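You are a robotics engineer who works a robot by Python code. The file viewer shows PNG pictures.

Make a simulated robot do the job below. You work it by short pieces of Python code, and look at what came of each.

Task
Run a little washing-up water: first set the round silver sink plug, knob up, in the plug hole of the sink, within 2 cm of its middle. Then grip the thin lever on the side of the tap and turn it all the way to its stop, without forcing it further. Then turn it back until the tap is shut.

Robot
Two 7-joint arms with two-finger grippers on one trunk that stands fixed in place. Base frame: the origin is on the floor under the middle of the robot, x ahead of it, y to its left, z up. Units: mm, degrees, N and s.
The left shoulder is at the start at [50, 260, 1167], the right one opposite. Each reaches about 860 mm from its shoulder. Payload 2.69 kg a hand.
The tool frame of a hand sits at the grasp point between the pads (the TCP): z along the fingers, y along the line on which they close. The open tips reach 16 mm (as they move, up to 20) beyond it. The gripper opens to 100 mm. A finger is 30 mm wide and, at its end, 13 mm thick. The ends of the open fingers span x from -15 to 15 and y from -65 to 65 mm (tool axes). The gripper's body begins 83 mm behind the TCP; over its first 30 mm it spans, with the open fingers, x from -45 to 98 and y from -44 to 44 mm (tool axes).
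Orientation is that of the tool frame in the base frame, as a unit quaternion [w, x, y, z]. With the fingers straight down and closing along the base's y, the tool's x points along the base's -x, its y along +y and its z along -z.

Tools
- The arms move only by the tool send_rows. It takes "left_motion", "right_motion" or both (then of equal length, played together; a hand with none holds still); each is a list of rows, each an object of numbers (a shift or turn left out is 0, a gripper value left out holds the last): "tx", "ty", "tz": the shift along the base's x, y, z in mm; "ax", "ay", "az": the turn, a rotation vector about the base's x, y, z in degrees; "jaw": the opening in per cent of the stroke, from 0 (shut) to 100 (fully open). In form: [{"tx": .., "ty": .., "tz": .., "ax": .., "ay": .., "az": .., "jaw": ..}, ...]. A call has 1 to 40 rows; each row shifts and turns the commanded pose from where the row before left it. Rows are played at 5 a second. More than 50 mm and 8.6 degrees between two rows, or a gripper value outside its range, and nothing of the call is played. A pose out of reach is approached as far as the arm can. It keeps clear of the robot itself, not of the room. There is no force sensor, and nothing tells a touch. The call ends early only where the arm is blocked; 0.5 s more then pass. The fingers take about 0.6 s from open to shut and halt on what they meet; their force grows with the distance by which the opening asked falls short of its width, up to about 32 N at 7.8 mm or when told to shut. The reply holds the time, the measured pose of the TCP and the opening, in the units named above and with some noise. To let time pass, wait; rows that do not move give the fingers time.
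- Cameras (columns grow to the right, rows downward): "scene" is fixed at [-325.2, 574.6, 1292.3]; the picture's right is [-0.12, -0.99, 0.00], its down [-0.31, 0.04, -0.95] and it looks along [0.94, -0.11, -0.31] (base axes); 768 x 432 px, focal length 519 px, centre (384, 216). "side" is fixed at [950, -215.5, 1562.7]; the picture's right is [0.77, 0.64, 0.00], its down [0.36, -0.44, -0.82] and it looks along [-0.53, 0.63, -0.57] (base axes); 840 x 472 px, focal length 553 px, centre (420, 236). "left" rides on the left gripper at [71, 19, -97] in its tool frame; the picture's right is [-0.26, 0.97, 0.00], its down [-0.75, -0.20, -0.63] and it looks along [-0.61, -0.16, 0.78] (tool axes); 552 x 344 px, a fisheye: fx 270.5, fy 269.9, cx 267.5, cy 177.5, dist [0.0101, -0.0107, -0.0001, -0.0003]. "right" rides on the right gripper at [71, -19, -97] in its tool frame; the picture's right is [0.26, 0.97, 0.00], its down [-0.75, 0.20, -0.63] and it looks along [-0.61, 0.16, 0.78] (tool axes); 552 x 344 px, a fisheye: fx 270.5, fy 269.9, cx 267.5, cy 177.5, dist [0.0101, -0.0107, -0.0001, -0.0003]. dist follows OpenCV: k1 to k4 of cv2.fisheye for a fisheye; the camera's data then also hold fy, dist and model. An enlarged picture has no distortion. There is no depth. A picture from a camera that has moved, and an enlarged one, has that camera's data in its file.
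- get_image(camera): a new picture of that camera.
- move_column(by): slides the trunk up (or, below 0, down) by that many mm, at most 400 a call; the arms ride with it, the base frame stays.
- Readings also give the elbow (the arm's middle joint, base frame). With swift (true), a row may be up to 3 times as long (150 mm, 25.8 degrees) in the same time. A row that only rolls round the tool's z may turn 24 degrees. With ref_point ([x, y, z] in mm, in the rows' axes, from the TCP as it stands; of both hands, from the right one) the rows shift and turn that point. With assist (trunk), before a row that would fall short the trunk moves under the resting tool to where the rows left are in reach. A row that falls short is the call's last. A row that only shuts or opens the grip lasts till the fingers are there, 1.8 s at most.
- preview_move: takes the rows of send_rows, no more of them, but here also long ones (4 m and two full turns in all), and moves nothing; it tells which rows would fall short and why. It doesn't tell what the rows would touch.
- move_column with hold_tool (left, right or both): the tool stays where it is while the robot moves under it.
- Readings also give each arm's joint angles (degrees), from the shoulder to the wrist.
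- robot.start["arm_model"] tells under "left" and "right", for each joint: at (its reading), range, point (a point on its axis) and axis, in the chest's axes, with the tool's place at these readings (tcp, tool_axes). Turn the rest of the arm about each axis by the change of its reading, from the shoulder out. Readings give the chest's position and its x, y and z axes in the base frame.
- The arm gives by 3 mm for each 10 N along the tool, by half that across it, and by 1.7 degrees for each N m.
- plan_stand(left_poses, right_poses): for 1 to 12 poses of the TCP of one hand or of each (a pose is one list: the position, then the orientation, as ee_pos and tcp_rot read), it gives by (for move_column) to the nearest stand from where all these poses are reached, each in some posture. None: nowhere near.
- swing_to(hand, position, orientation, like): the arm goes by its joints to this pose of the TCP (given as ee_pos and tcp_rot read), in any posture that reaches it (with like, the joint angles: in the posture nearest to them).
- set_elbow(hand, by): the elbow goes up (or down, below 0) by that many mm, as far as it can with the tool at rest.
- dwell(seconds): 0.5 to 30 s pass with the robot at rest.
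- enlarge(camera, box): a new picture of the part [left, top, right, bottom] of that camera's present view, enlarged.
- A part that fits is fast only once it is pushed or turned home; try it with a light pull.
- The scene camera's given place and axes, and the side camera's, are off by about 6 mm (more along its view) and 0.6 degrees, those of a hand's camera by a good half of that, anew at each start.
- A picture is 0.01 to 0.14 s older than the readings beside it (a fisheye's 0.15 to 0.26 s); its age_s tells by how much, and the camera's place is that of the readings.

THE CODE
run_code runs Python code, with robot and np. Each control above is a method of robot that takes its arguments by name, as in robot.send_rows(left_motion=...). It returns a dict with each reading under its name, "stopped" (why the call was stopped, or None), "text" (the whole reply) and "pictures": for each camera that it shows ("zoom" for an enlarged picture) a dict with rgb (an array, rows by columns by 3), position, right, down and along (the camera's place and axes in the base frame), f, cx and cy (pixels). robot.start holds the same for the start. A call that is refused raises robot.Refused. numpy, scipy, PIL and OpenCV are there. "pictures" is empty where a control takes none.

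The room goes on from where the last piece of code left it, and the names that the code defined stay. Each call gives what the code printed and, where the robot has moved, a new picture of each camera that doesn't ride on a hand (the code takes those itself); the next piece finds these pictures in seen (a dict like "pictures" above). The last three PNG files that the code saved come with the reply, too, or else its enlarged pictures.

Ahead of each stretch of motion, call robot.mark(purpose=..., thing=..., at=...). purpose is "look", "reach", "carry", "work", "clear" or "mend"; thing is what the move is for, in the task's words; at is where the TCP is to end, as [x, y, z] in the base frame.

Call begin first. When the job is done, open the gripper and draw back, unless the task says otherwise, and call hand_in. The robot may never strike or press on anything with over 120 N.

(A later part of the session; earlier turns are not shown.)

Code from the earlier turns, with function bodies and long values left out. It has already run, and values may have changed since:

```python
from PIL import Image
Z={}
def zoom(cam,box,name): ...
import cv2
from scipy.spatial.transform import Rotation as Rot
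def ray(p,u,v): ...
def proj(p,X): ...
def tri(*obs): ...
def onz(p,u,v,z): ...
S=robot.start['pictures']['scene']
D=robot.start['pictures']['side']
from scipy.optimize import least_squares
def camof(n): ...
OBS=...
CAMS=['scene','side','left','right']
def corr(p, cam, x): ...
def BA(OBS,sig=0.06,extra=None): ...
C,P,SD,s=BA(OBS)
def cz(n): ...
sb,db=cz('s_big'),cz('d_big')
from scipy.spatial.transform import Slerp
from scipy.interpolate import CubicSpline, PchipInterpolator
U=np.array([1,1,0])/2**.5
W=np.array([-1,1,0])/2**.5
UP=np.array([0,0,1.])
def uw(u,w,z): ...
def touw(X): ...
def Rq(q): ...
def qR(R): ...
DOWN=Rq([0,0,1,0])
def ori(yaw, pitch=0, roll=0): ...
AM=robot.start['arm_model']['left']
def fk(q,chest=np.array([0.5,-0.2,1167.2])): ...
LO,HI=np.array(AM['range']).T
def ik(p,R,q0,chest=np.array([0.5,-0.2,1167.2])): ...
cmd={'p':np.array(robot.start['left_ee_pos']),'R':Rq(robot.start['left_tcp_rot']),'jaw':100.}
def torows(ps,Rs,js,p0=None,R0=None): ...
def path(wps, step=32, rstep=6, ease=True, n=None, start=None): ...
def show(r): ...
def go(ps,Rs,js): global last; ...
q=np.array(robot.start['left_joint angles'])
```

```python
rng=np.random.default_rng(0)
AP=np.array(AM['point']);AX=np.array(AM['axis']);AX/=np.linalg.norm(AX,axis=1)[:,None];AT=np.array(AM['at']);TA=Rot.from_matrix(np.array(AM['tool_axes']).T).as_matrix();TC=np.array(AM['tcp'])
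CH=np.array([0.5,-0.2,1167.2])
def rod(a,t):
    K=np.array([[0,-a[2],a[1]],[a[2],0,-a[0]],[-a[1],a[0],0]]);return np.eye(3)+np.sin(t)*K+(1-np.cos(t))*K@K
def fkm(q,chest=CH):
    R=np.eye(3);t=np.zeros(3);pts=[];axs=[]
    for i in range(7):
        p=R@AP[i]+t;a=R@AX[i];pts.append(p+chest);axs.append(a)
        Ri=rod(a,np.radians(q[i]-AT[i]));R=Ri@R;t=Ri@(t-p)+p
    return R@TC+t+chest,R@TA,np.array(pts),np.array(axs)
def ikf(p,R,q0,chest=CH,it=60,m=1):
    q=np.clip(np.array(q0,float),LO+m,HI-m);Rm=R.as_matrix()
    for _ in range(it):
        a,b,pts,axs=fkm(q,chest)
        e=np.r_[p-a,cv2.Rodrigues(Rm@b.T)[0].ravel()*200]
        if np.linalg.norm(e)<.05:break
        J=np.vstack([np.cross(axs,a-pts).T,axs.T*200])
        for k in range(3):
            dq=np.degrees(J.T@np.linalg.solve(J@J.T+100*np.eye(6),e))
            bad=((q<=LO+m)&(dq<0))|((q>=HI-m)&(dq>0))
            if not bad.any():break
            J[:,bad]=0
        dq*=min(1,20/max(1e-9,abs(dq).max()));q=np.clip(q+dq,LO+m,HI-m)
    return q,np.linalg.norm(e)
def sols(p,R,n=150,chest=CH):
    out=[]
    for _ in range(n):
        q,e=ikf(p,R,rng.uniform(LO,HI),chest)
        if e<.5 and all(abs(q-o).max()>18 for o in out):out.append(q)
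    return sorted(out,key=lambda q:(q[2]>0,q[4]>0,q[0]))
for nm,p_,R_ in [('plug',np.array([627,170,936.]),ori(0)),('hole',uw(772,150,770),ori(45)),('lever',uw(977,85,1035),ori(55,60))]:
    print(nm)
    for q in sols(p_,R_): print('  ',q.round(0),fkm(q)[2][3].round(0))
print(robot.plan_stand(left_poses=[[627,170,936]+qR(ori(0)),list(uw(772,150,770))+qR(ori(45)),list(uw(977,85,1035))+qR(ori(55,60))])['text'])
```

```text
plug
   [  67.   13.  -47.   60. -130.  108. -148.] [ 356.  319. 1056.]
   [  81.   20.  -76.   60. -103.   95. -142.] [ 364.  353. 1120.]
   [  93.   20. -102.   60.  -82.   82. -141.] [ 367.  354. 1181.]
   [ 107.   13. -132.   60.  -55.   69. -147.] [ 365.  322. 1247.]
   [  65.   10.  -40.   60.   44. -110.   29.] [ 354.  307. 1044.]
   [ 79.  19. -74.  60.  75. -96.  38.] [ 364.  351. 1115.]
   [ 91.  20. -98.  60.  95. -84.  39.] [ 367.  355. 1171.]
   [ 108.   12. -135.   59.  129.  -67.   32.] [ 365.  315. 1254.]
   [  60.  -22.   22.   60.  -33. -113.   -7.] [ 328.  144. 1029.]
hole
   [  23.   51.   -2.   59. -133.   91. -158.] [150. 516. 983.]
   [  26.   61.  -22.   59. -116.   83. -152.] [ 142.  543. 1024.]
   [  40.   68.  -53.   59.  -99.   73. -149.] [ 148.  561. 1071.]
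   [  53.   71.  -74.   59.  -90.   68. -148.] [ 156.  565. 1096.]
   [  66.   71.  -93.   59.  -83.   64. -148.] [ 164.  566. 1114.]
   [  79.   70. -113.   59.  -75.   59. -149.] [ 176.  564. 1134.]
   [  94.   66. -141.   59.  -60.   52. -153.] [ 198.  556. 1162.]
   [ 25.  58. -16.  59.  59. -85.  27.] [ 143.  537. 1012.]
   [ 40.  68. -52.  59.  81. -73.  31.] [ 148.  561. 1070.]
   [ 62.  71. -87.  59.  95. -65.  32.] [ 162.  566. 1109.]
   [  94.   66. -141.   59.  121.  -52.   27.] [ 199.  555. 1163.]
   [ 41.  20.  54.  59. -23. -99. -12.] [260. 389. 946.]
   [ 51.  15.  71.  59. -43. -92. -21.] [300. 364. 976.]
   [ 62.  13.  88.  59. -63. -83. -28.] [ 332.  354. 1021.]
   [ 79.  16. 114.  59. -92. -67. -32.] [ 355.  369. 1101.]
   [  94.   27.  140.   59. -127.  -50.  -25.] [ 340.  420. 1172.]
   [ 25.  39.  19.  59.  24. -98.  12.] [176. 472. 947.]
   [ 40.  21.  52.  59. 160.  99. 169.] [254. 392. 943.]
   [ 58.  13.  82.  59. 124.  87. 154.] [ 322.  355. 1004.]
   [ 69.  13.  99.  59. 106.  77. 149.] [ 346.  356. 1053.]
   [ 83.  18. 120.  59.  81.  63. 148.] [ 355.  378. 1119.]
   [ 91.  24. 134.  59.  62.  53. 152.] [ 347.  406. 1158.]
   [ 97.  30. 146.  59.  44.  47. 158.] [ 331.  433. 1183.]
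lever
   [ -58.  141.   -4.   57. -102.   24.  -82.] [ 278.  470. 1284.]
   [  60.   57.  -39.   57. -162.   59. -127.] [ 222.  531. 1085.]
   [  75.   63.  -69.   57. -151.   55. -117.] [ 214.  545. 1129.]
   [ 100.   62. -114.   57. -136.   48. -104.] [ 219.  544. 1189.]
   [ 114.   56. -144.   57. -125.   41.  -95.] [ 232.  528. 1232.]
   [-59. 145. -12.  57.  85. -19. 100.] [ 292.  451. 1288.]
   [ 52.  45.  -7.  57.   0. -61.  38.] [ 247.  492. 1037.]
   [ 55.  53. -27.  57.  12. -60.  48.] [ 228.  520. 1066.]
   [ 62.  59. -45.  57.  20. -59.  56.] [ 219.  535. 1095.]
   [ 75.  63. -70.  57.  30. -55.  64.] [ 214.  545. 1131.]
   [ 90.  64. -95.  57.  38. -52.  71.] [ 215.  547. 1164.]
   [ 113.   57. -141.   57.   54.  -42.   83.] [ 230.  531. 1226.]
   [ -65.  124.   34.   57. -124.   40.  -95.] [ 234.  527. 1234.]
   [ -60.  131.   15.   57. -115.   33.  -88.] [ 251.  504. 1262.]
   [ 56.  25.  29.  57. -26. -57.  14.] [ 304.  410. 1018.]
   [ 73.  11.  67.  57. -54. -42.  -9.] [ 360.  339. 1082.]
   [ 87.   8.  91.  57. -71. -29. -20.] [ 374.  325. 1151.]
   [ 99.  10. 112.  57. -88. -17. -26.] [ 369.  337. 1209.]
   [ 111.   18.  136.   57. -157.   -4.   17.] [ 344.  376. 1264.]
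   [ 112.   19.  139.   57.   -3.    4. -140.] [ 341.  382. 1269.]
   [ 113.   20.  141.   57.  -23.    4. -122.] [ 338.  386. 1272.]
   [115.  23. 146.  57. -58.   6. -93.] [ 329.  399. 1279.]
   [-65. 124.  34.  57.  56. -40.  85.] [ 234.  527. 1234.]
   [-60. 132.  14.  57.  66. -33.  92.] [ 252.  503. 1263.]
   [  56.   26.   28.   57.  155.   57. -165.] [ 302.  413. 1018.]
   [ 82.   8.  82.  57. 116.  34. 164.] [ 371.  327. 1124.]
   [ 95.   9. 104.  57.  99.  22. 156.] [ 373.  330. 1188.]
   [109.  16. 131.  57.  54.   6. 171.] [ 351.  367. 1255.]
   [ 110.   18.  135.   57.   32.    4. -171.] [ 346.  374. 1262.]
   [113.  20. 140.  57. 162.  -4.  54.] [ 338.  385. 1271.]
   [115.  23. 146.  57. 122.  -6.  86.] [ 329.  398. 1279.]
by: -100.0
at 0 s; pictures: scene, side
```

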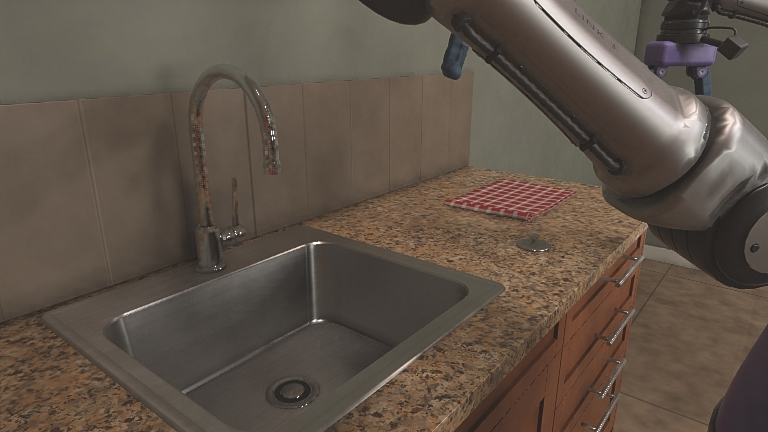

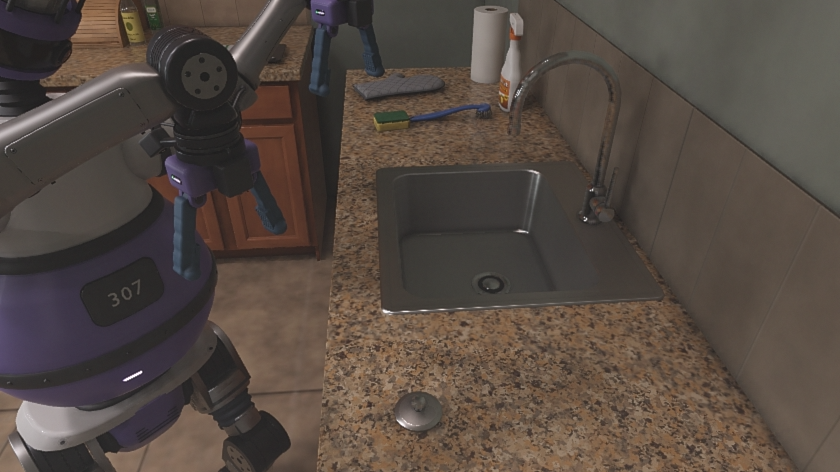

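```python
for nm,p_,R_ in [('above',np.array([620,175,1020.]),ori(0)),('plug',np.array([627,170,936.]),ori(0)),('hole',uw(772,150,770),ori(45)),('hole2',uw(772,150,770),ori(60)),('lever',uw(977,85,1035),ori(55,60)),('lever2',uw(977,85,1035),ori(45,45)),('lever3',uw(977,85,1035),ori(45,75))]:
    print(nm,robot.plan_stand(left_poses=[[float(x) for x in p_]+qR(R_)])['text'])
q0=np.array(robot.start['left_joint angles'])
for like in ([100,20,-102,60,-82,82,-141],[90,20,-85,60,-95,95,-141]):
    q1,e=ikf(np.array([615,180,1030.]),ori(0),like);print(q1,e)
    for t in np.linspace(0,1,11):
        a,b,pts,_=fkm(q0+(q1-q0)*t);print(round(t,1),a.round(0),b[:,2].round(2),'wrist',pts[5].round(0),'elbow',pts[3].round(0))
```

```text
above by: 0.0
plug by: 0.0
hole by: -200.0
hole2 by: -200.0
lever by: 0.0
lever2 by: 0.0
lever3 by: 0.0
[ 102.46   22.68 -100.81   63.37  -77.08   89.92 -140.41] 0.008692139772720032
0.0 [ 314.  370. 1274.] [ 0. -0. -1.] wrist [ 314.  370. 1479.] elbow [  53.  521. 1370.]
0.1 [ 325.  432. 1254.] [ 0.08 -0.19 -0.98] wrist [ 310.  472. 1455.] elbow [  33.  555. 1315.]
0.2 [ 343.  475. 1214.] [ 0.13 -0.36 -0.92] wrist [ 317.  550. 1403.] elbow [  33.  578. 1256.]
0.3 [ 372.  492. 1161.] [ 0.14 -0.5  -0.85] wrist [ 343.  595. 1336.] elbow [  53.  589. 1199.]
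0.4 [ 411.  478. 1108.] [ 0.11 -0.61 -0.79] wrist [ 388.  602. 1269.] elbow [  90.  588. 1152.]
0.5 [ 456.  438. 1063.] [ 0.04 -0.66 -0.75] wrist [ 447.  573. 1217.] elbow [ 141.  574. 1120.]
0.6 [ 498.  379. 1030.] [-0.04 -0.66 -0.75] wrist [ 507.  513. 1185.] elbow [ 198.  550. 1108.]
0.7 [ 534.  313. 1012.] [-0.12 -0.59 -0.8 ] wrist [ 558.  433. 1176.] elbow [ 254.  515. 1115.]
0.8 [ 562.  253. 1004.] [-0.15 -0.45 -0.88] wrist [ 593.  345. 1185.] elbow [ 302.  472. 1141.]
0.9 [ 587.  207. 1009.] [-0.12 -0.25 -0.96] wrist [ 611.  258. 1206.] elbow [ 338.  423. 1181.]
1.0 [ 615.  180. 1030.] [ 0.  0. -1.] wrist [ 615.  180. 1235.] elbow [ 356.  369. 1231.]
[  92.88   22.94  -82.42   63.38  -91.52   98.96 -139.5 ] 0.023037141545010496
0.0 [ 314.  370. 1274.] [ 0. -0. -1.] wrist [ 314.  370. 1479.] elbow [  53.  521. 1370.]
0.1 [ 326.  434. 1257.] [ 0.08 -0.16 -0.98] wrist [ 309.  467. 1459.] elbow [  35.  554. 1316.]
0.2 [ 342.  481. 1219.] [ 0.13 -0.31 -0.94] wrist [ 314.  544. 1412.] elbow [  35.  577. 1258.]
0.3 [ 368.  504. 1168.] [ 0.15 -0.43 -0.89] wrist [ 337.  592. 1351.] elbow [  53.  589. 1201.]
0.4 [ 405.  500. 1114.] [ 0.13 -0.52 -0.84] wrist [ 378.  606. 1287.] elbow [  88.  588. 1152.]
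0.5 [ 448.  468. 1067.] [ 0.07 -0.57 -0.82] wrist [ 433.  586. 1234.] elbow [ 135.  575. 1116.]
0.6 [ 493.  416. 1032.] [-0.   -0.58 -0.82] wrist [ 493.  535. 1199.] elbow [ 190.  551. 1097.]
0.7 [ 532.  353. 1011.] [-0.07 -0.52 -0.85] wrist [ 548.  460. 1185.] elbow [ 245.  517. 1096.]
0.8 [ 565.  287. 1004.] [-0.11 -0.4  -0.91] wrist [ 589.  370. 1190.] elbow [ 296.  475. 1113.]
0.9 [ 592.  228. 1010.] [-0.1  -0.22 -0.97] wrist [ 611.  274. 1209.] elbow [ 336.  425. 1144.]
1.0 [ 615.  180. 1030.] [ 0. -0. -1.] wrist [ 615.  180. 1235.] elbow [ 362.  370. 1186.]
at 0 s; pictures: scene, side
```

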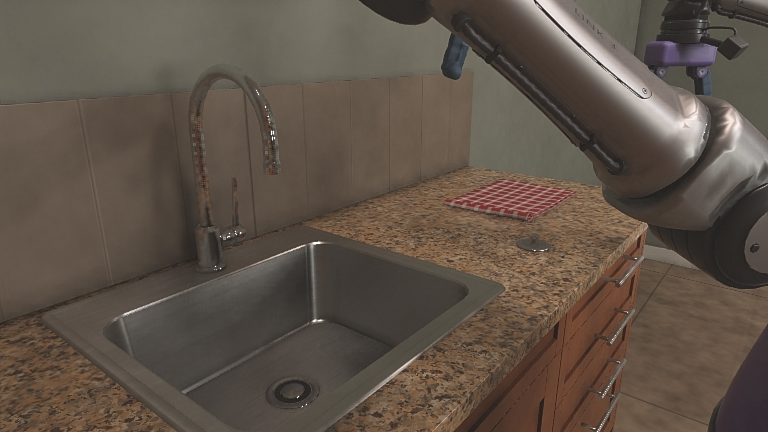

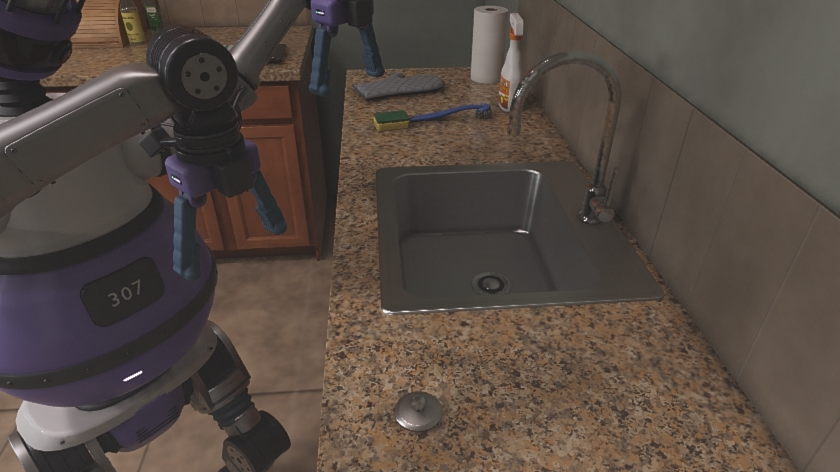

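```python
SP=np.array([uw(788,149,z) for z in np.linspace(1112,1160,5)]+[uw(881-93*np.cos(a),149,1160+93*np.sin(a)) for a in np.linspace(0,np.pi,20)]+[uw(974,149,z) for z in np.linspace(1160,908,20)])
def body(q,chest=CH,gap=100):
    a,R,pts,axs=fkm(q,chest);B=[]
    for t in np.linspace(0,1,8):B.append((*(pts[3]+(pts[5]-pts[3])*t),60 if t<.3 else 50))
    for s_ in(-25,25):B.append((*(pts[5]+axs[5]*s_),52))
    for z in(-170,-140,-110):B.append((*(a+R@[0,0,z]),50))
    for y in(-19,19):B.append((*(a+R@[70,y,-105]),30))
    for z in(-70,-45,-20,5):
        for s_ in(-1,1):B.append((*(a+R@[0,s_*(gap/2+8),z]),15))
    return np.array(B)
def clr(q,chest=CH,gap=100,pts=SP):
    B=body(q,chest,gap);return (np.linalg.norm(B[:,None,:3]-pts[None],axis=2)-B[:,3:]).min()-14
RH=np.array([[441,51+y,z] for y in(-50,0,50) for z in (1180,1230,1280,1330,1390)])
for tgt in ([615,180,1030],[560,210,1070],[500,250,1100],[450,280,1150],[420,290,1180]):
  for like in ([115,30,-115,80,-62,82,-141],[100,30,-100,80,-82,92,-141],[85,40,-75,80,-95,100,-141]):
    tg=np.array(tgt,float)
    q1,e=ikf(tg,ori(0),like)
    qs=[q0+(q1-q0)*t for t in np.linspace(0,1,31)]
    T=np.array([fkm(q)[0] for q in qs]);d=(tg-T[0])/np.linalg.norm(tg-T[0])
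    dev=np.linalg.norm(np.cross(T-T[0],d),axis=1).max()
    print(tgt,q1.round(0),round(e,1),'spout',round(min(clr(q) for q in qs)),'rh',round(min(clr(q,pts=RH) for q in qs)),'dev',round(dev),'sink',round(tg[2]-T[:,2].min()),'elbow',fkm(q1)[2][3].round(0))
```

```text
[615, 180, 1030] [ 110.   20. -117.   63.  -64.   82. -143.] 0.0 spout 6 rh 84 dev 175 sink 30 elbow [ 350.  357. 1269.]
[615, 180, 1030] [ 101.   23.  -97.   63.  -80.   92. -140.] 0.0 spout 5 rh 84 dev 194 sink 26 elbow [ 357.  370. 1222.]
[615, 180, 1030] [  90.   22.  -76.   63.  -96.  102. -140.] 0.0 spout 3 rh 84 dev 214 sink 27 elbow [ 363.  367. 1170.]
[560, 210, 1070] [ 119.   31. -117.   80.  -64.   84. -138.] 0.0 spout 48 rh 59 dev 150 sink 18 elbow [ 312.  412. 1299.]
[560, 210, 1070] [ 106.   34.  -96.   80.  -78.   95. -134.] 0.0 spout 49 rh 59 dev 167 sink 16 elbow [ 326.  427. 1243.]
[560, 210, 1070] [  91.   33.  -73.   80.  -92.  107. -133.] 0.0 spout 49 rh 59 dev 185 sink 20 elbow [ 339.  422. 1180.]
[500, 250, 1100] [ 126.   42. -117.   95.  -64.   87. -134.] 0.0 spout 88 rh 74 dev 131 sink 12 elbow [ 264.  467. 1313.]
[500, 250, 1100] [ 110.   45.  -95.   95.  -75.   99. -130.] 0.0 spout 92 rh 75 dev 145 sink 12 elbow [ 282.  480. 1252.]
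[500, 250, 1100] [  93.   43.  -70.   95.  -86.  112. -128.] 0.0 spout 96 rh 76 dev 158 sink 15 elbow [ 303.  473. 1186.]
[450, 280, 1150] [ 135.   50. -116.  102.  -61.   94. -133.] 0.0 spout 119 rh 91 dev 121 sink 19 elbow [ 219.  499. 1321.]
[450, 280, 1150] [ 117.   52.  -92.  102.  -70.  105. -128.] 0.0 spout 127 rh 93 dev 131 sink 20 elbow [ 245.  509. 1265.]
[450, 280, 1150] [ 102.   51.  -73.  102.  -76.  114. -125.] 0.0 spout 132 rh 93 dev 137 sink 21 elbow [ 266.  505. 1220.]
[420, 290, 1180] [ 139.   53. -114.  104.  -59.   99. -132.] 0.0 spout 137 rh 102 dev 116 sink 28 elbow [ 196.  512. 1324.]
[420, 290, 1180] [ 121.   55.  -90.  104.  -66.  109. -127.] 0.0 spout 147 rh 104 dev 123 sink 27 elbow [ 227.  519. 1272.]
[420, 290, 1180] [ 112.   55.  -79.  104.  -69.  114. -125.] 0.0 spout 150 rh 104 dev 125 sink 28 elbow [ 241.  518. 1248.]
at 0 s; pictures: none, as the robot has not moved
```

```python
tg=np.array([510,245,1100.])
q1,e=ikf(tg,ori(0),[110,44,-98,93,-74,98,-131]);print(q1,e)
robot.mark(purpose="reach",thing="sink plug",at=[627,170,936])
r=robot.swing_to(hand="left",position=[float(x) for x in tg],orientation=qR(ori(0)),like=[float(x) for x in q1])
cmd['p']=tg;cmd['R']=ori(0);last=r;show(r);print(r['text'])
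def snap(name,cam='left',save=True):
    p=robot.get_image(camera=cam)['pictures'][cam];Z[name]=p
    if save:Image.fromarray(p['rgb']).resize((p['rgb'].shape[1]*2,p['rgb'].shape[0]*2),Image.LANCZOS).save(name+'.png')
    return p
def zat(cam,X,half,name):
    p=robot.get_image(camera=cam)['pictures'][cam];u,v=proj(corr(p,cam,C[cam]),X)
    h,w=p['rgb'].shape[:2]
    box=[int(max(0,u-half)),int(max(0,v-half)),int(min(w,u+half)),int(min(h,v+half))]
    z=robot.enlarge(camera=cam,box=box)['pictures']['zoom'];Z[name]=z;Image.fromarray(z['rgb']).save(name+'.png')
    print(name,box,'expected at',proj(corr(z,cam,C[cam]),X));return z
snap('l1')
zat('left',P['knob'],35,'l1_plug')
```

```text
[ 111.43   43.22  -96.71   92.1   -74.12   97.47 -130.99] 0.001420725549507888
None t 4.2 pos [510.5, 244.2, 1099.5] uw [ 533.65 -188.3  1099.5 ] rot [0.002, -0.001, 1.0, 0.002] gap 99.7
 q [109.3, 43.2, -93.8, 92.1, -75.7, 98.9, -130.4] elbow [289.6, 470.5, 1248.4] chest [0.4, -0.4, 1167.4] right [441.2, 51.1, 1185.2]
 err [ 0.5 -0.8 -0.5] [ 0.23 -0.23  0.11]
t: 4.2
left_ee_pos: [510.5, 244.2, 1099.5]
left_tcp_rot: [0.002, -0.001, 1.0, 0.002]
left_finger_gap: 99.7
left_joint angles: [109.3, 43.2, -93.8, 92.1, -75.7, 98.9, -130.4]
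left_elbow: [289.6, 470.5, 1248.4]
right_ee_pos: [441.2, 51.1, 1185.2]
right_tcp_rot: [0.0, 0.001, 1.0, 0.0]
right_finger_gap: 99.9
right_joint angles: [111.4, 0.0, -78.4, 72.4, -72.3, 106.8, -102.8]
right_elbow: [355.7, -243.1, 1292.2]
trunk travel left (down, up): [-225.0, 98.0]
chest position: [0.4, -0.4, 1167.4]
chest axes: [[1.0, 0.0, 0.0001], [0.0, 1.0, 0.0002], [-0.0001, -0.0002, 1.0]]
l1_plug [199, 136, 269, 206] expected at [285.06 284.79]
at 4 s; pictures: scene, side, l1.png, l1_plug.png
```

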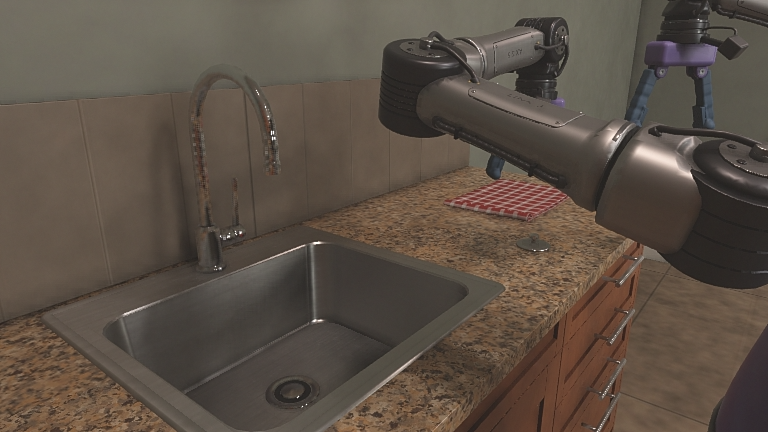

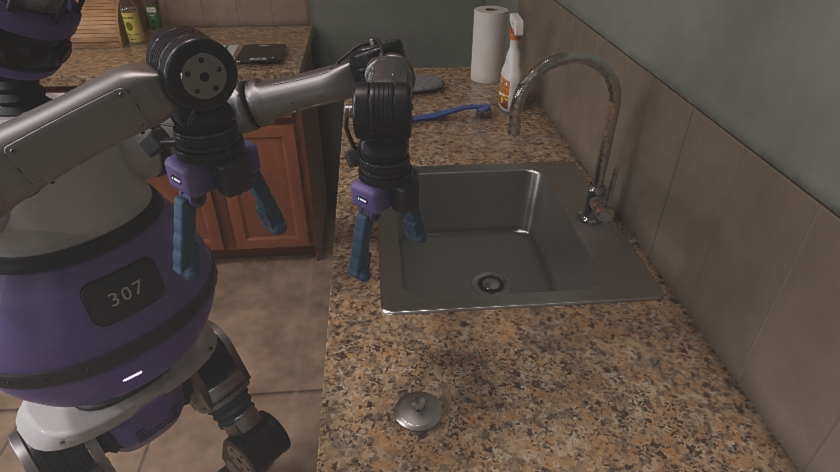

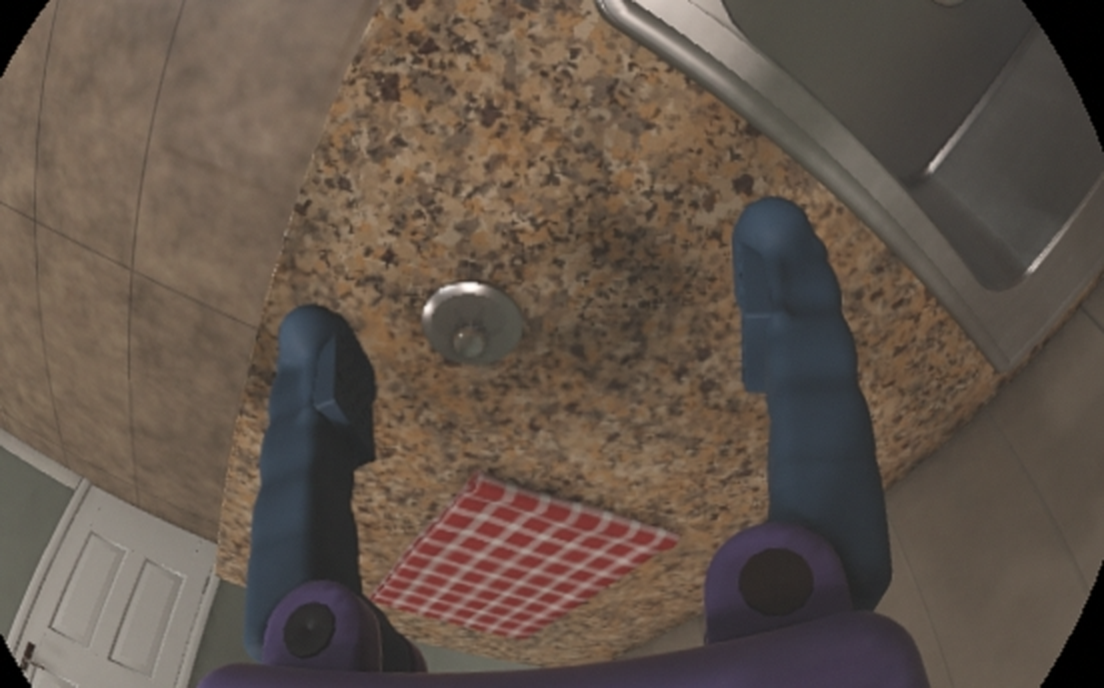

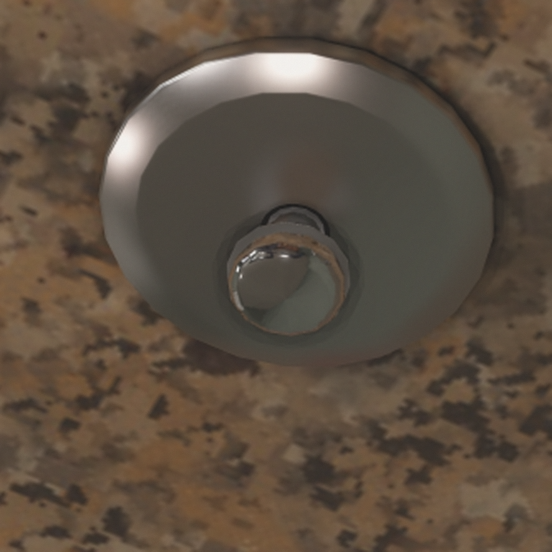

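```python
OBS['knob'].append(('l1_plug',287,284))
C,P,SD,s=BA(OBS);print(C,P,SD)
K=P['knob']
wp=[(K+[0,0,35],ori(0),45),(K+[0,0,5],ori(0),45),(K+[0,0,55],ori(0),0),(uw(660,0,985),ori(25),0),(uw(730,90,830),ori(45),0),(uw(772,150,765),ori(45),0)]
print(robot.preview_move(left_motion=torows([x[0] for x in wp],[x[1] for x in wp],[x[2] for x in wp]))['text'])
ps,Rs,js=path([(K+[-18,12,75],ori(0),52),(K+[0,0,33],ori(0),45)])
print(len(ps))
go(ps,Rs,js)
snap('l2');zat('left',K,55,'l2_plug');zat('side',K+[0,0,10],45,'d2_plug')
```

```text
{'scene': array([ 0.19, -0.37, -0.06, -4.19, -0.92,  7.09]), 'side': array([-0.17, -0.06, -0.08,  2.57,  2.18,  4.73]), 'left': array([ 0.12,  0.04, -0.17, -1.22, -0.2 , -3.57]), 'right': array([-0.15, -0.16,  0.18, -0.56, -0.33, -0.22])} {'knob': array([626.92, 170.5 , 931.61]), 'hole': array([439.8 , 651.97, 738.73]), 'levtop': array([ 632.79,  750.58, 1062.14]), 'levbase': array([628.27, 753.88, 974.29]), 'red': array([614.93, 743.74, 958.69])} {'knob': array([2.72, 1.77, 3.4 ]), 'hole': array([2.91, 3.63, 4.79]), 'levtop': array([3.46, 3.97, 3.27]), 'levbase': array([3.49, 4.08, 3.69]), 'red': array([3.4 , 4.01, 3.73])}
every row is in reach
9
None t 6.8 pos [626.4, 170.6, 962.9] uw [ 563.56 -322.3   962.9 ] rot [0.0, -0.001, 1.0, 0.002] gap 45.3
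 q [93.8, 20.3, -97.3, 59.7, -84.0, 86.7, -140.8] elbow [367.4, 355.0, 1187.8] chest [0.5, -0.2, 1167.4] right [441.2, 51.4, 1185.1]
 err [-0.52  0.1  -1.71] [0.23 0.   0.11]
l2_plug [215, 79, 325, 189] expected at [277.45 290.18]
d2_plug [373, 351, 463, 441] expected at [422.88 238.3 ]
at 7 s; pictures: scene, side, l2.png, l2_plug.png, d2_plug.png
```

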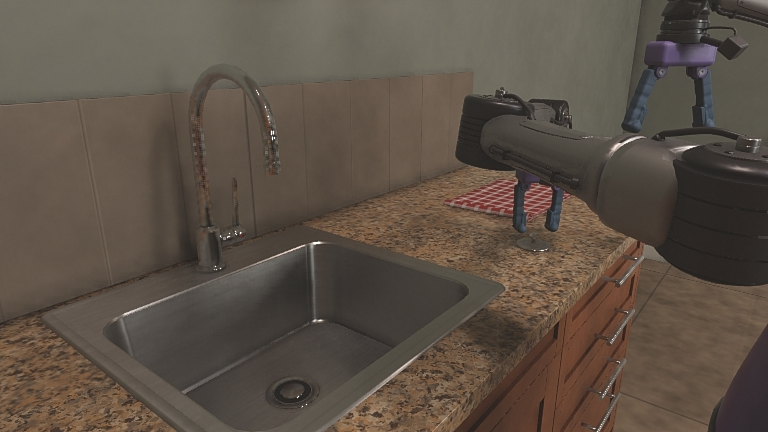

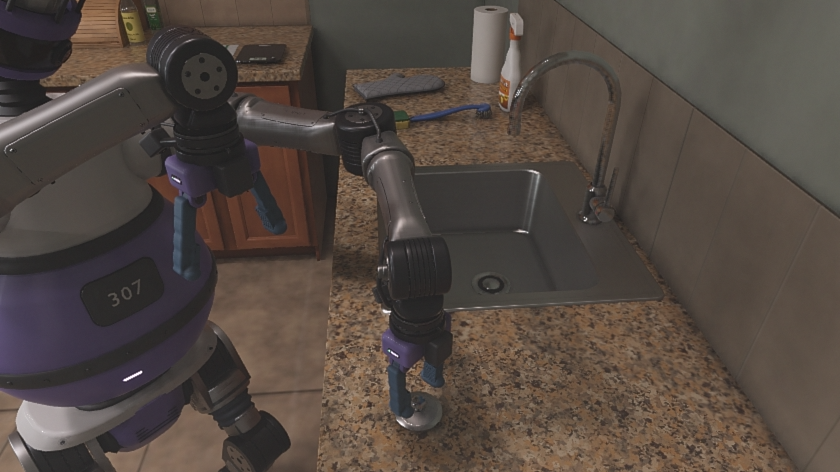

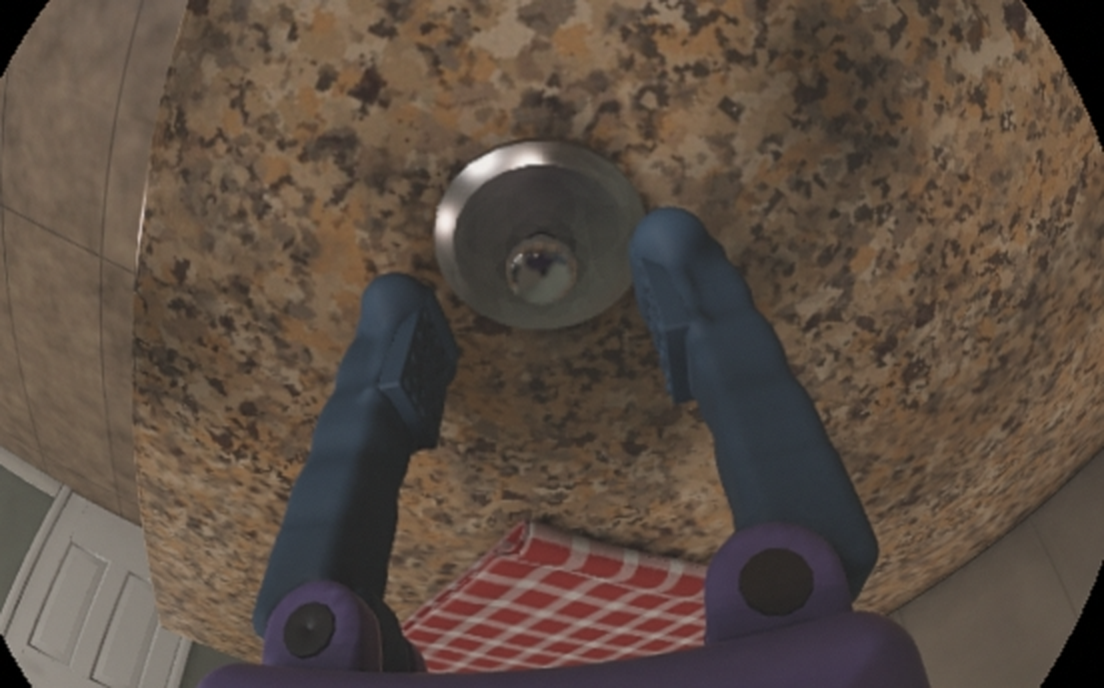

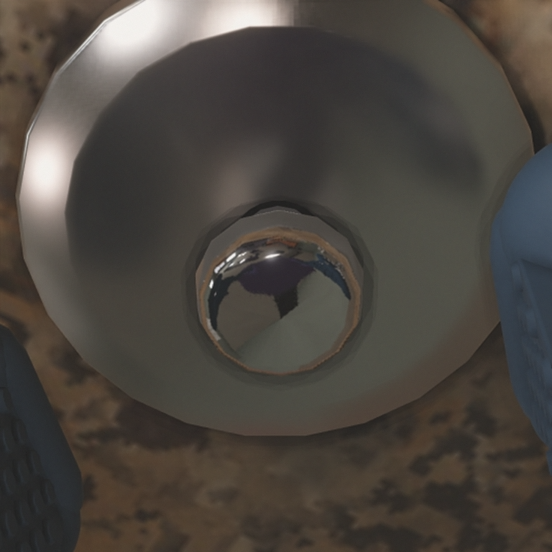

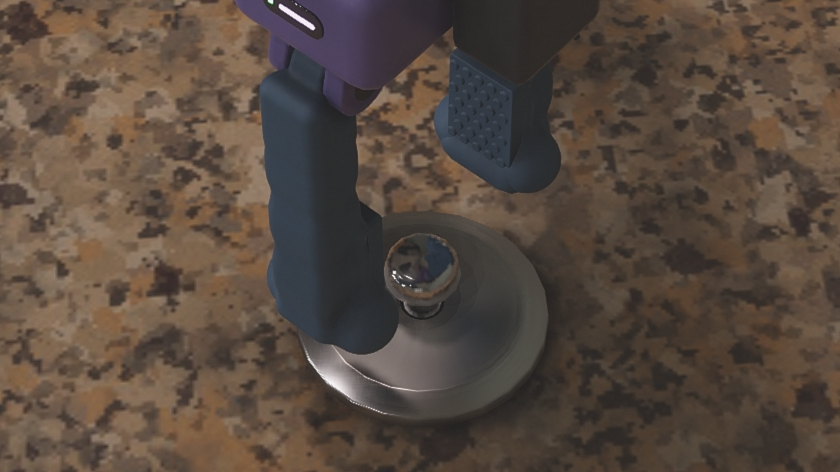

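```python
OBS['knob'].append(('l2_plug',280,305))
C,P,SD,s=BA(OBS);print(C,P,SD,s.cost)
K=P['knob']
z=zat('scene',K+[0,0,5],32,'s2_plug')
def overlay(name,pts,scale=1,col=(0,255,0)):
    p=cz(name);im=np.ascontiguousarray(p['rgb']).copy()
    if scale!=1: im=cv2.resize(im,None,fx=scale,fy=scale,interpolation=cv2.INTER_CUBIC)
    for X in pts:
        u,v=proj(p,X)*scale
        if abs(u)<5000 and abs(v)<5000:cv2.circle(im,(int(round(u)),int(round(v))),2,col,-1)
    Image.fromarray(im).save(name+'_o.png')
def circ(c,r,n=36): return [c+r*np.array([np.cos(a),np.sin(a),0]) for a in np.linspace(0,2*np.pi,n,endpoint=False)]
T=np.array(last['left_ee_pos']);R=Rq(last['left_tcp_rot'])
tips=[T+R.apply([x,s_*y,20]) for x in(-15,0,15) for y in(22.6,29) for s_ in(-1,1)]
pts=tips+[K,K-[0,0,16.5]]+circ(K-[0,0,24],34.5)+circ(K-[0,0,5],10.5,16)
for n in('s2_plug','d2_plug','l2_plug'):overlay(n,pts)
print('stem',tri((cz('s_plug'),379,218),(cz('d_plug'),407,228),(cz('l1_plug'),295,230)))
```

```text
{'scene': array([ 0.18, -0.45, -0.07, -4.7 , -0.87,  4.97]), 'side': array([-0.22,  0.01, -0.16,  3.28,  2.44,  1.76]), 'left': array([-0.06,  0.14, -0.2 , -0.99, -0.9 , -3.78]), 'right': array([-0.25, -0.2 ,  0.15, -1.01, -0.  , -0.22])} {'knob': array([629.31, 170.7 , 930.48]), 'hole': array([441.68, 654.09, 736.48]), 'levtop': array([ 634.75,  753.43, 1061.64]), 'levbase': array([630.41, 756.75, 973.37]), 'red': array([617.06, 746.54, 957.68])} {'knob': array([2.5 , 1.74, 3.2 ]), 'hole': array([2.85, 3.42, 4.43]), 'levtop': array([3.33, 3.64, 3.22]), 'levbase': array([3.35, 3.75, 3.57]), 'red': array([3.27, 3.7 , 3.6 ])} 11.980539663765462
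s2_plug [502, 200, 566, 264] expected at [386.93 217.72]
stem (array([629.36, 170.38, 913.99]), [0.2, 0.1, 0.1])
at 7 s; pictures: s2_plug_o.png, d2_plug_o.png, l2_plug_o.png
```

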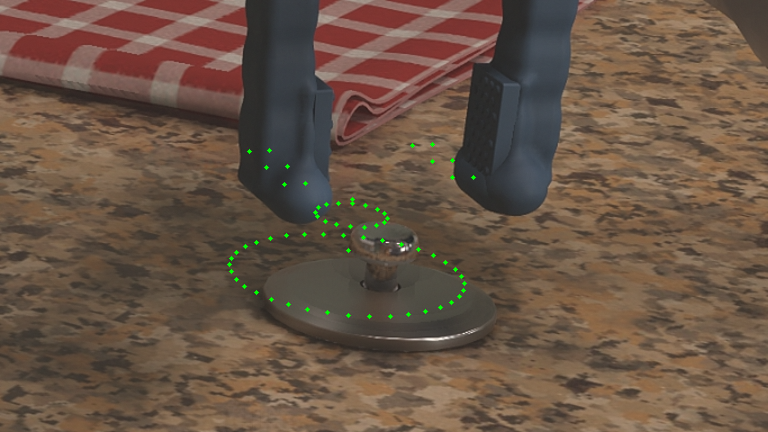

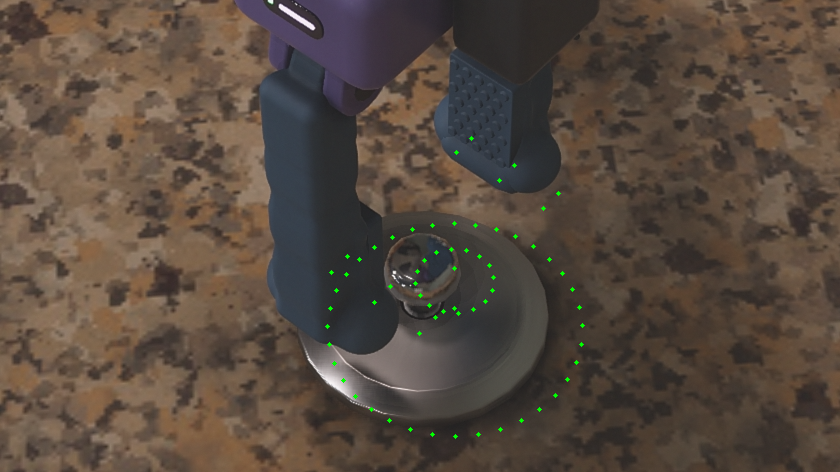

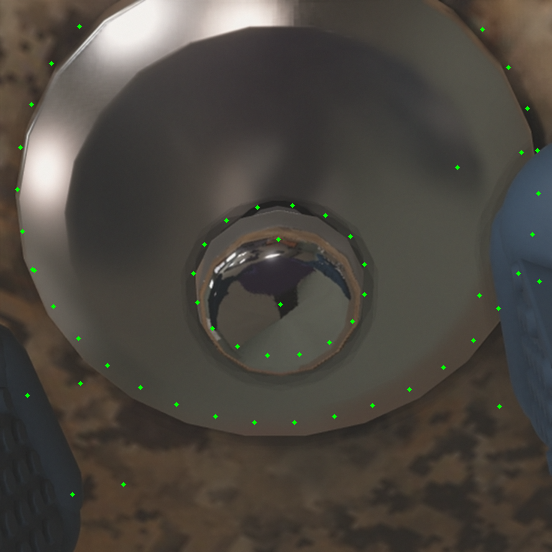

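```python
def camof(n): return {'s':'scene','d':'side','l':'left','r':'right'}[n[0].lower()]
for n in('s2_plug','d2_plug'):overlay(n,pts)
```

```text
at 7 s; pictures: s2_plug_o.png, d2_plug_o.png
```

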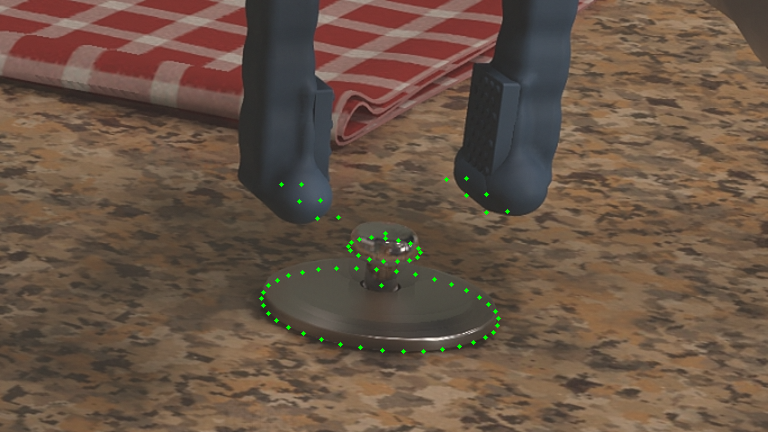

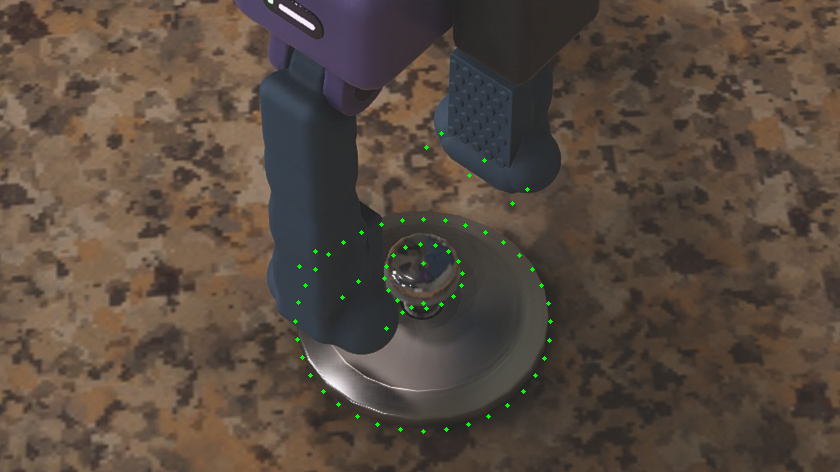

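```python
G=np.array([628.3,171.0,936.3])
robot.mark(purpose="reach",thing="sink plug",at=[float(x) for x in G])
p0=cmd['p']
ps=[p0+(G-p0)*t for t in(.4,.8,1.0)]+[G]
go(ps,[ori(0)]*4,[42,38,36,0])
snap('l3');zat('scene',K+[0,0,5],32,'s3_plug');zat('side',K+[0,0,10],45,'d3_plug')
```

```text
None t 8.4 pos [628.7, 171.2, 935.4] uw [ 565.61 -323.5   935.4 ] rot [0.0, -0.001, 1.0, 0.001] gap 15.9
 q [91.2, 20.0, -98.0, 59.1, -85.1, 84.2, -141.2] elbow [368.6, 353.8, 1165.9] chest [0.5, -0.2, 1167.4] right [441.2, 51.4, 1185.2]
 err [ 0.4  0.2 -0.9] [0.11 0.   0.11]
s3_plug [502, 200, 566, 264] expected at [386.93 217.72]
d3_plug [373, 351, 463, 441] expected at [423.07 238.6 ]
at 8 s; pictures: scene, side, l3.png, s3_plug.png, d3_plug.png
```

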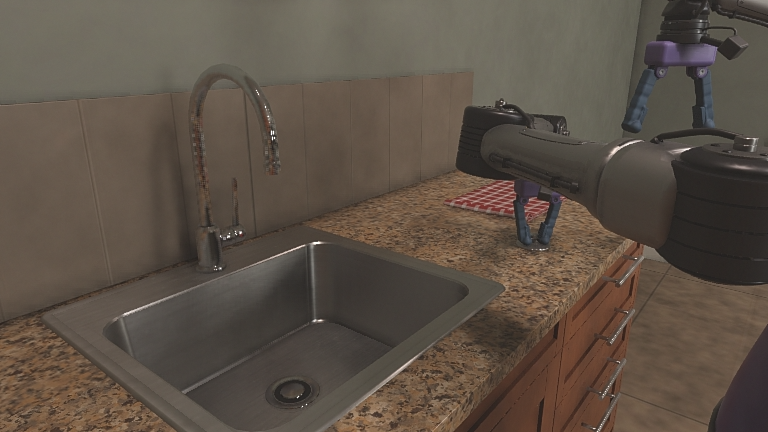

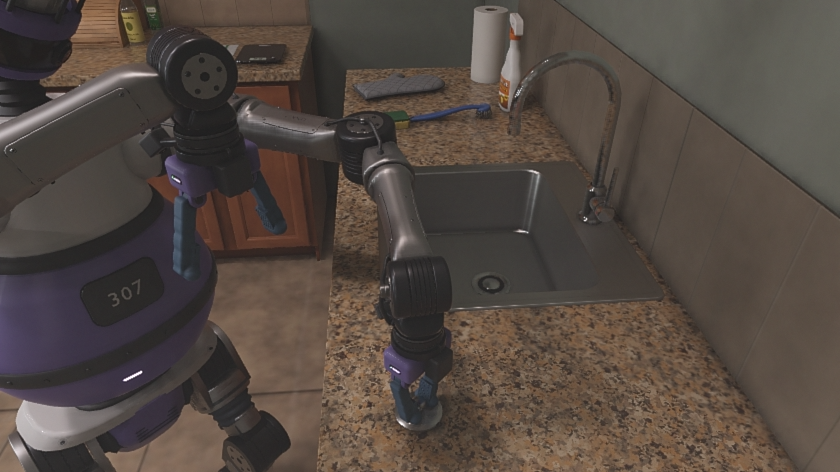

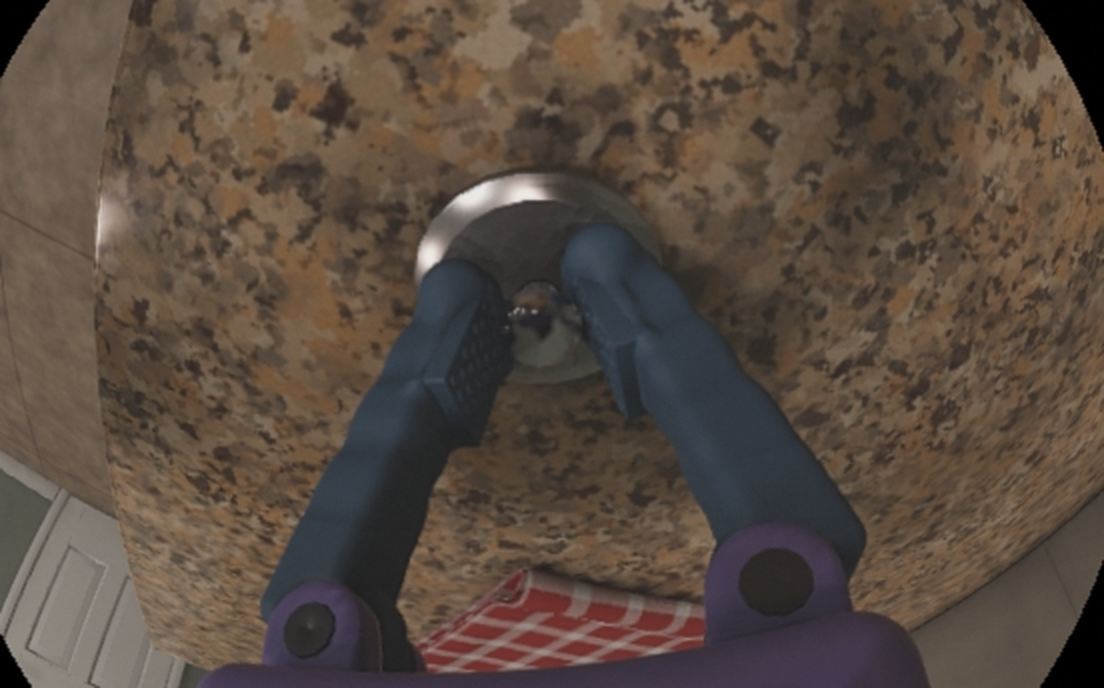

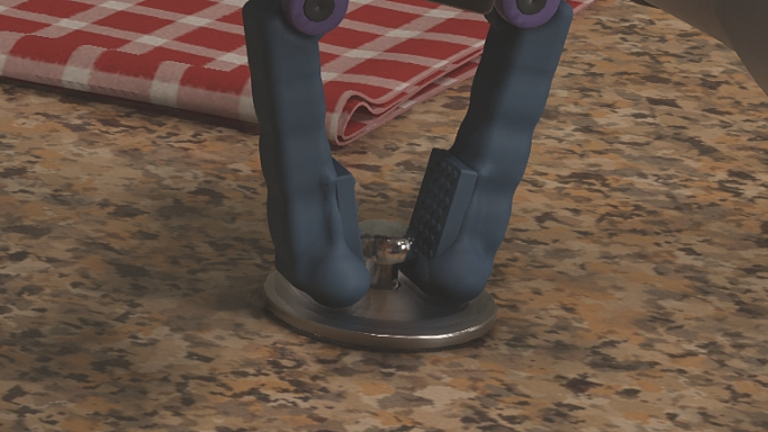

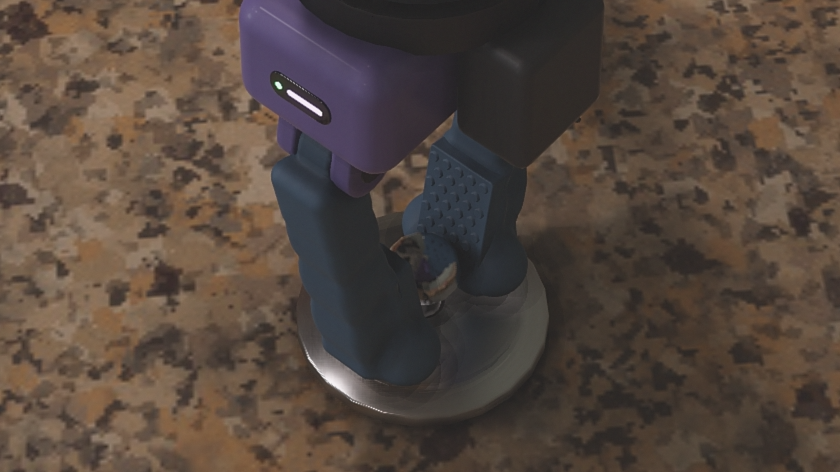

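```python
H=P['hole'];print(touw(H))
hu,hw,_=touw(H)
gu,gw,gz=touw(cmd['p'])
wp=[(uw(gu+2,gw+8,gz+35),ori(1),0),(uw(600,-200,990),ori(12),0),(uw(655,-40,980),ori(28),0),(uw(705,50,900),ori(39),0),(uw(745,112,828),ori(44),0),(uw(hu,hw,800),ori(45),0)]
ps,Rs,js=path(wp,step=34)
qq=np.array(last['left_joint angles'])
def sinkclr(B):
    # clearance of spheres to counter / basin walls
    out=[]
    for x,y,z,r_ in B:
        u_,w_,_=touw(np.array([x,y,z]))
        if u_<428: d=np.hypot(428-u_,max(0,z-908))
        else:
            ins=min(u_-560,915-u_,w_+72,372-w_)
            d=np.hypot(max(ins,0),max(0,z-908))
        out.append(min(d,1040-u_)-r_)
    return min(out)
for p_,R_ in zip(ps,Rs):
    qq,e=ikf(p_,R_,qq)
    B=np.vstack([body(qq,gap=16),[[*(c),2] for c in circ(p_-[0,0,30],35,8)]])
    print(touw(p_).round(0),qq.round(0),'spout',round(clr(qq,gap=16)),'sink',round(sinkclr(B)))
print(robot.preview_move(left_motion=torows(ps,Rs,js))['text'])
```

```text
[774.83 150.19 736.48]
[ 565. -322.  950.] [  92.   20.  -98.   60.  -85.   85. -141.] spout 244 sink 10
[ 567. -316.  971.] [  94.   22.  -97.   61.  -84.   87. -140.] spout 239 sink 31
[ 572. -296.  980.] [  96.   26.  -97.   66.  -84.   88. -136.] spout 222 sink 40
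[ 581. -264.  986.] [  97.   32.  -97.   72.  -84.   88. -133.] spout 199 sink 46
[ 592. -227.  989.] [  97.   38.  -97.   78.  -84.   89. -131.] spout 180 sink 49
[ 602. -194.  990.] [  98.   44.  -98.   83.  -84.   89. -129.] spout 171 sink 50
[ 611. -163.  989.] [  99.   49.  -98.   86.  -84.   89. -127.] spout 163 sink 49
[ 621. -131.  988.] [  99.   54.  -98.   90.  -85.   89. -126.] spout 155 sink 48
[632. -99. 986.] [  99.   59.  -99.   92.  -85.   89. -126.] spout 149 sink 46
[642. -69. 984.] [  99.   63.  -99.   93.  -86.   89. -126.] spout 148 sink 44
[654. -42. 980.] [ 100.   67.  -99.   93.  -86.   89. -126.] spout 135 sink 40
[666. -18. 971.] [  99.   70. -100.   93.  -87.   88. -127.] spout 120 sink 36
[678.   5. 951.] [  97.   72. -101.   92.  -88.   86. -128.] spout 93 sink 42
[691.  26. 927.] [  95.   74. -102.   90.  -89.   83. -129.] spout 68 sink 61
[703.  47. 903.] [  93.   76. -103.   87.  -89.   79. -130.] spout 43 sink 82
[715.  67. 881.] [  90.   76. -104.   84.  -88.   76. -132.] spout 23 sink 84
[727.  86. 857.] [  88.   76. -106.   80.  -88.   72. -134.] spout 14 sink 80
[740. 105. 835.] [  85.   76. -107.   76.  -86.   69. -137.] spout 17 sink 84
[755. 126. 817.] [  82.   75. -107.   70.  -83.   66. -141.] spout 26 sink 96
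[768. 142. 805.] [  80.   73. -107.   65.  -81.   65. -146.] spout 37 sink 97
[775. 150. 800.] [  79.   73. -107.   62.  -79.   64. -148.] spout 39 sink 90
every row is in reach
at 8 s; pictures: scene, side
```

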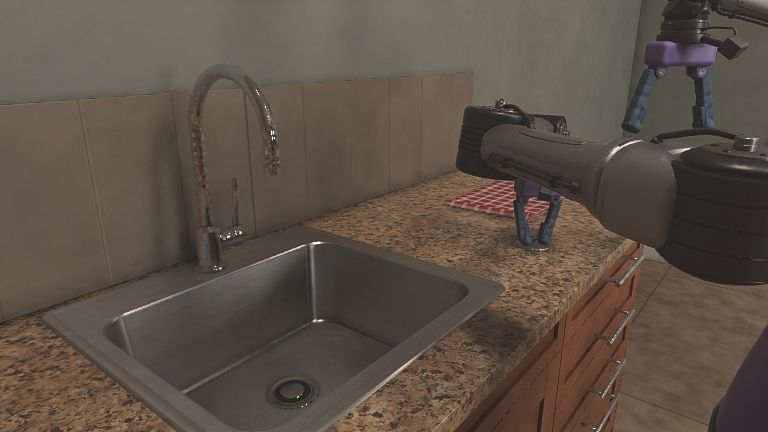

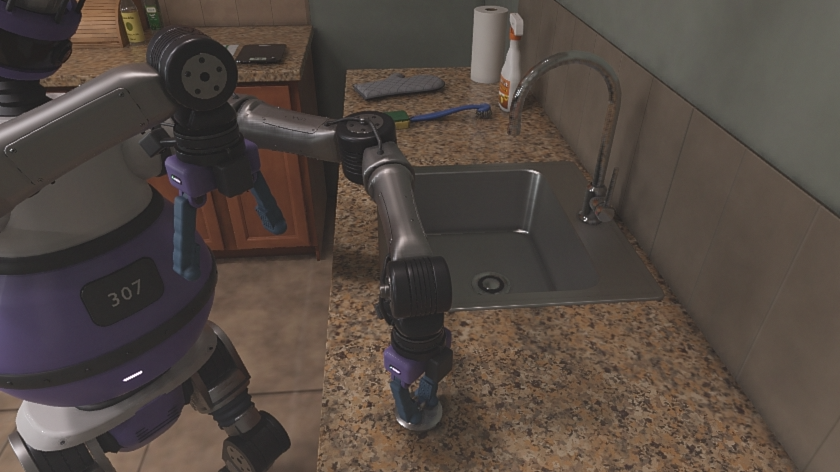

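```python
wp=[(uw(gu+2,gw+8,gz+35),ori(1),0),(uw(600,-200,990),ori(12),0),(uw(648,-45,980),ori(28),0),(uw(676,14,905),ori(37),0),(uw(705,55,825),ori(42),0),(uw(742,108,798),ori(44),0),(uw(hu,hw,792),ori(45),0)]
ps,Rs,js=path(wp,step=34)
qq=np.array(last['left_joint angles']);m=[]
for p_,R_ in zip(ps,Rs):
    qq,e=ikf(p_,R_,qq)
    B=np.vstack([body(qq,gap=16),[[*(c),2] for c in circ(p_-[0,0,30],35,8)]])
    m.append((round(clr(qq,gap=16)),round(sinkclr(B))))
print(m)
pv=robot.preview_move(left_motion=torows(ps,Rs,js))['text'];print(pv)
if min(x[0] for x in m)>35 and min(x[1] for x in m[2:])>28 and 'every row' in pv:
    robot.mark(purpose="carry",thing="sink plug to the plug hole",at=[float(H[0]),float(H[1]),768.])
    go(ps,Rs,js)
    snap('l4');zat('scene',H+[0,0,15],45,'s4');zat('side',H+[0,0,15],45,'d4')
```

```text
[(244, 10), (238, 31), (221, 40), (197, 46), (178, 49), (170, 50), (161, 49), (153, 48), (149, 45), (144, 42), (134, 35), (119, 25), (98, 40), (79, 56), (70, 52), (66, 45), (59, 55), (51, 72), (48, 92), (47, 98), (45, 90)]
every row is in reach
at 8 s; pictures: scene, side
```

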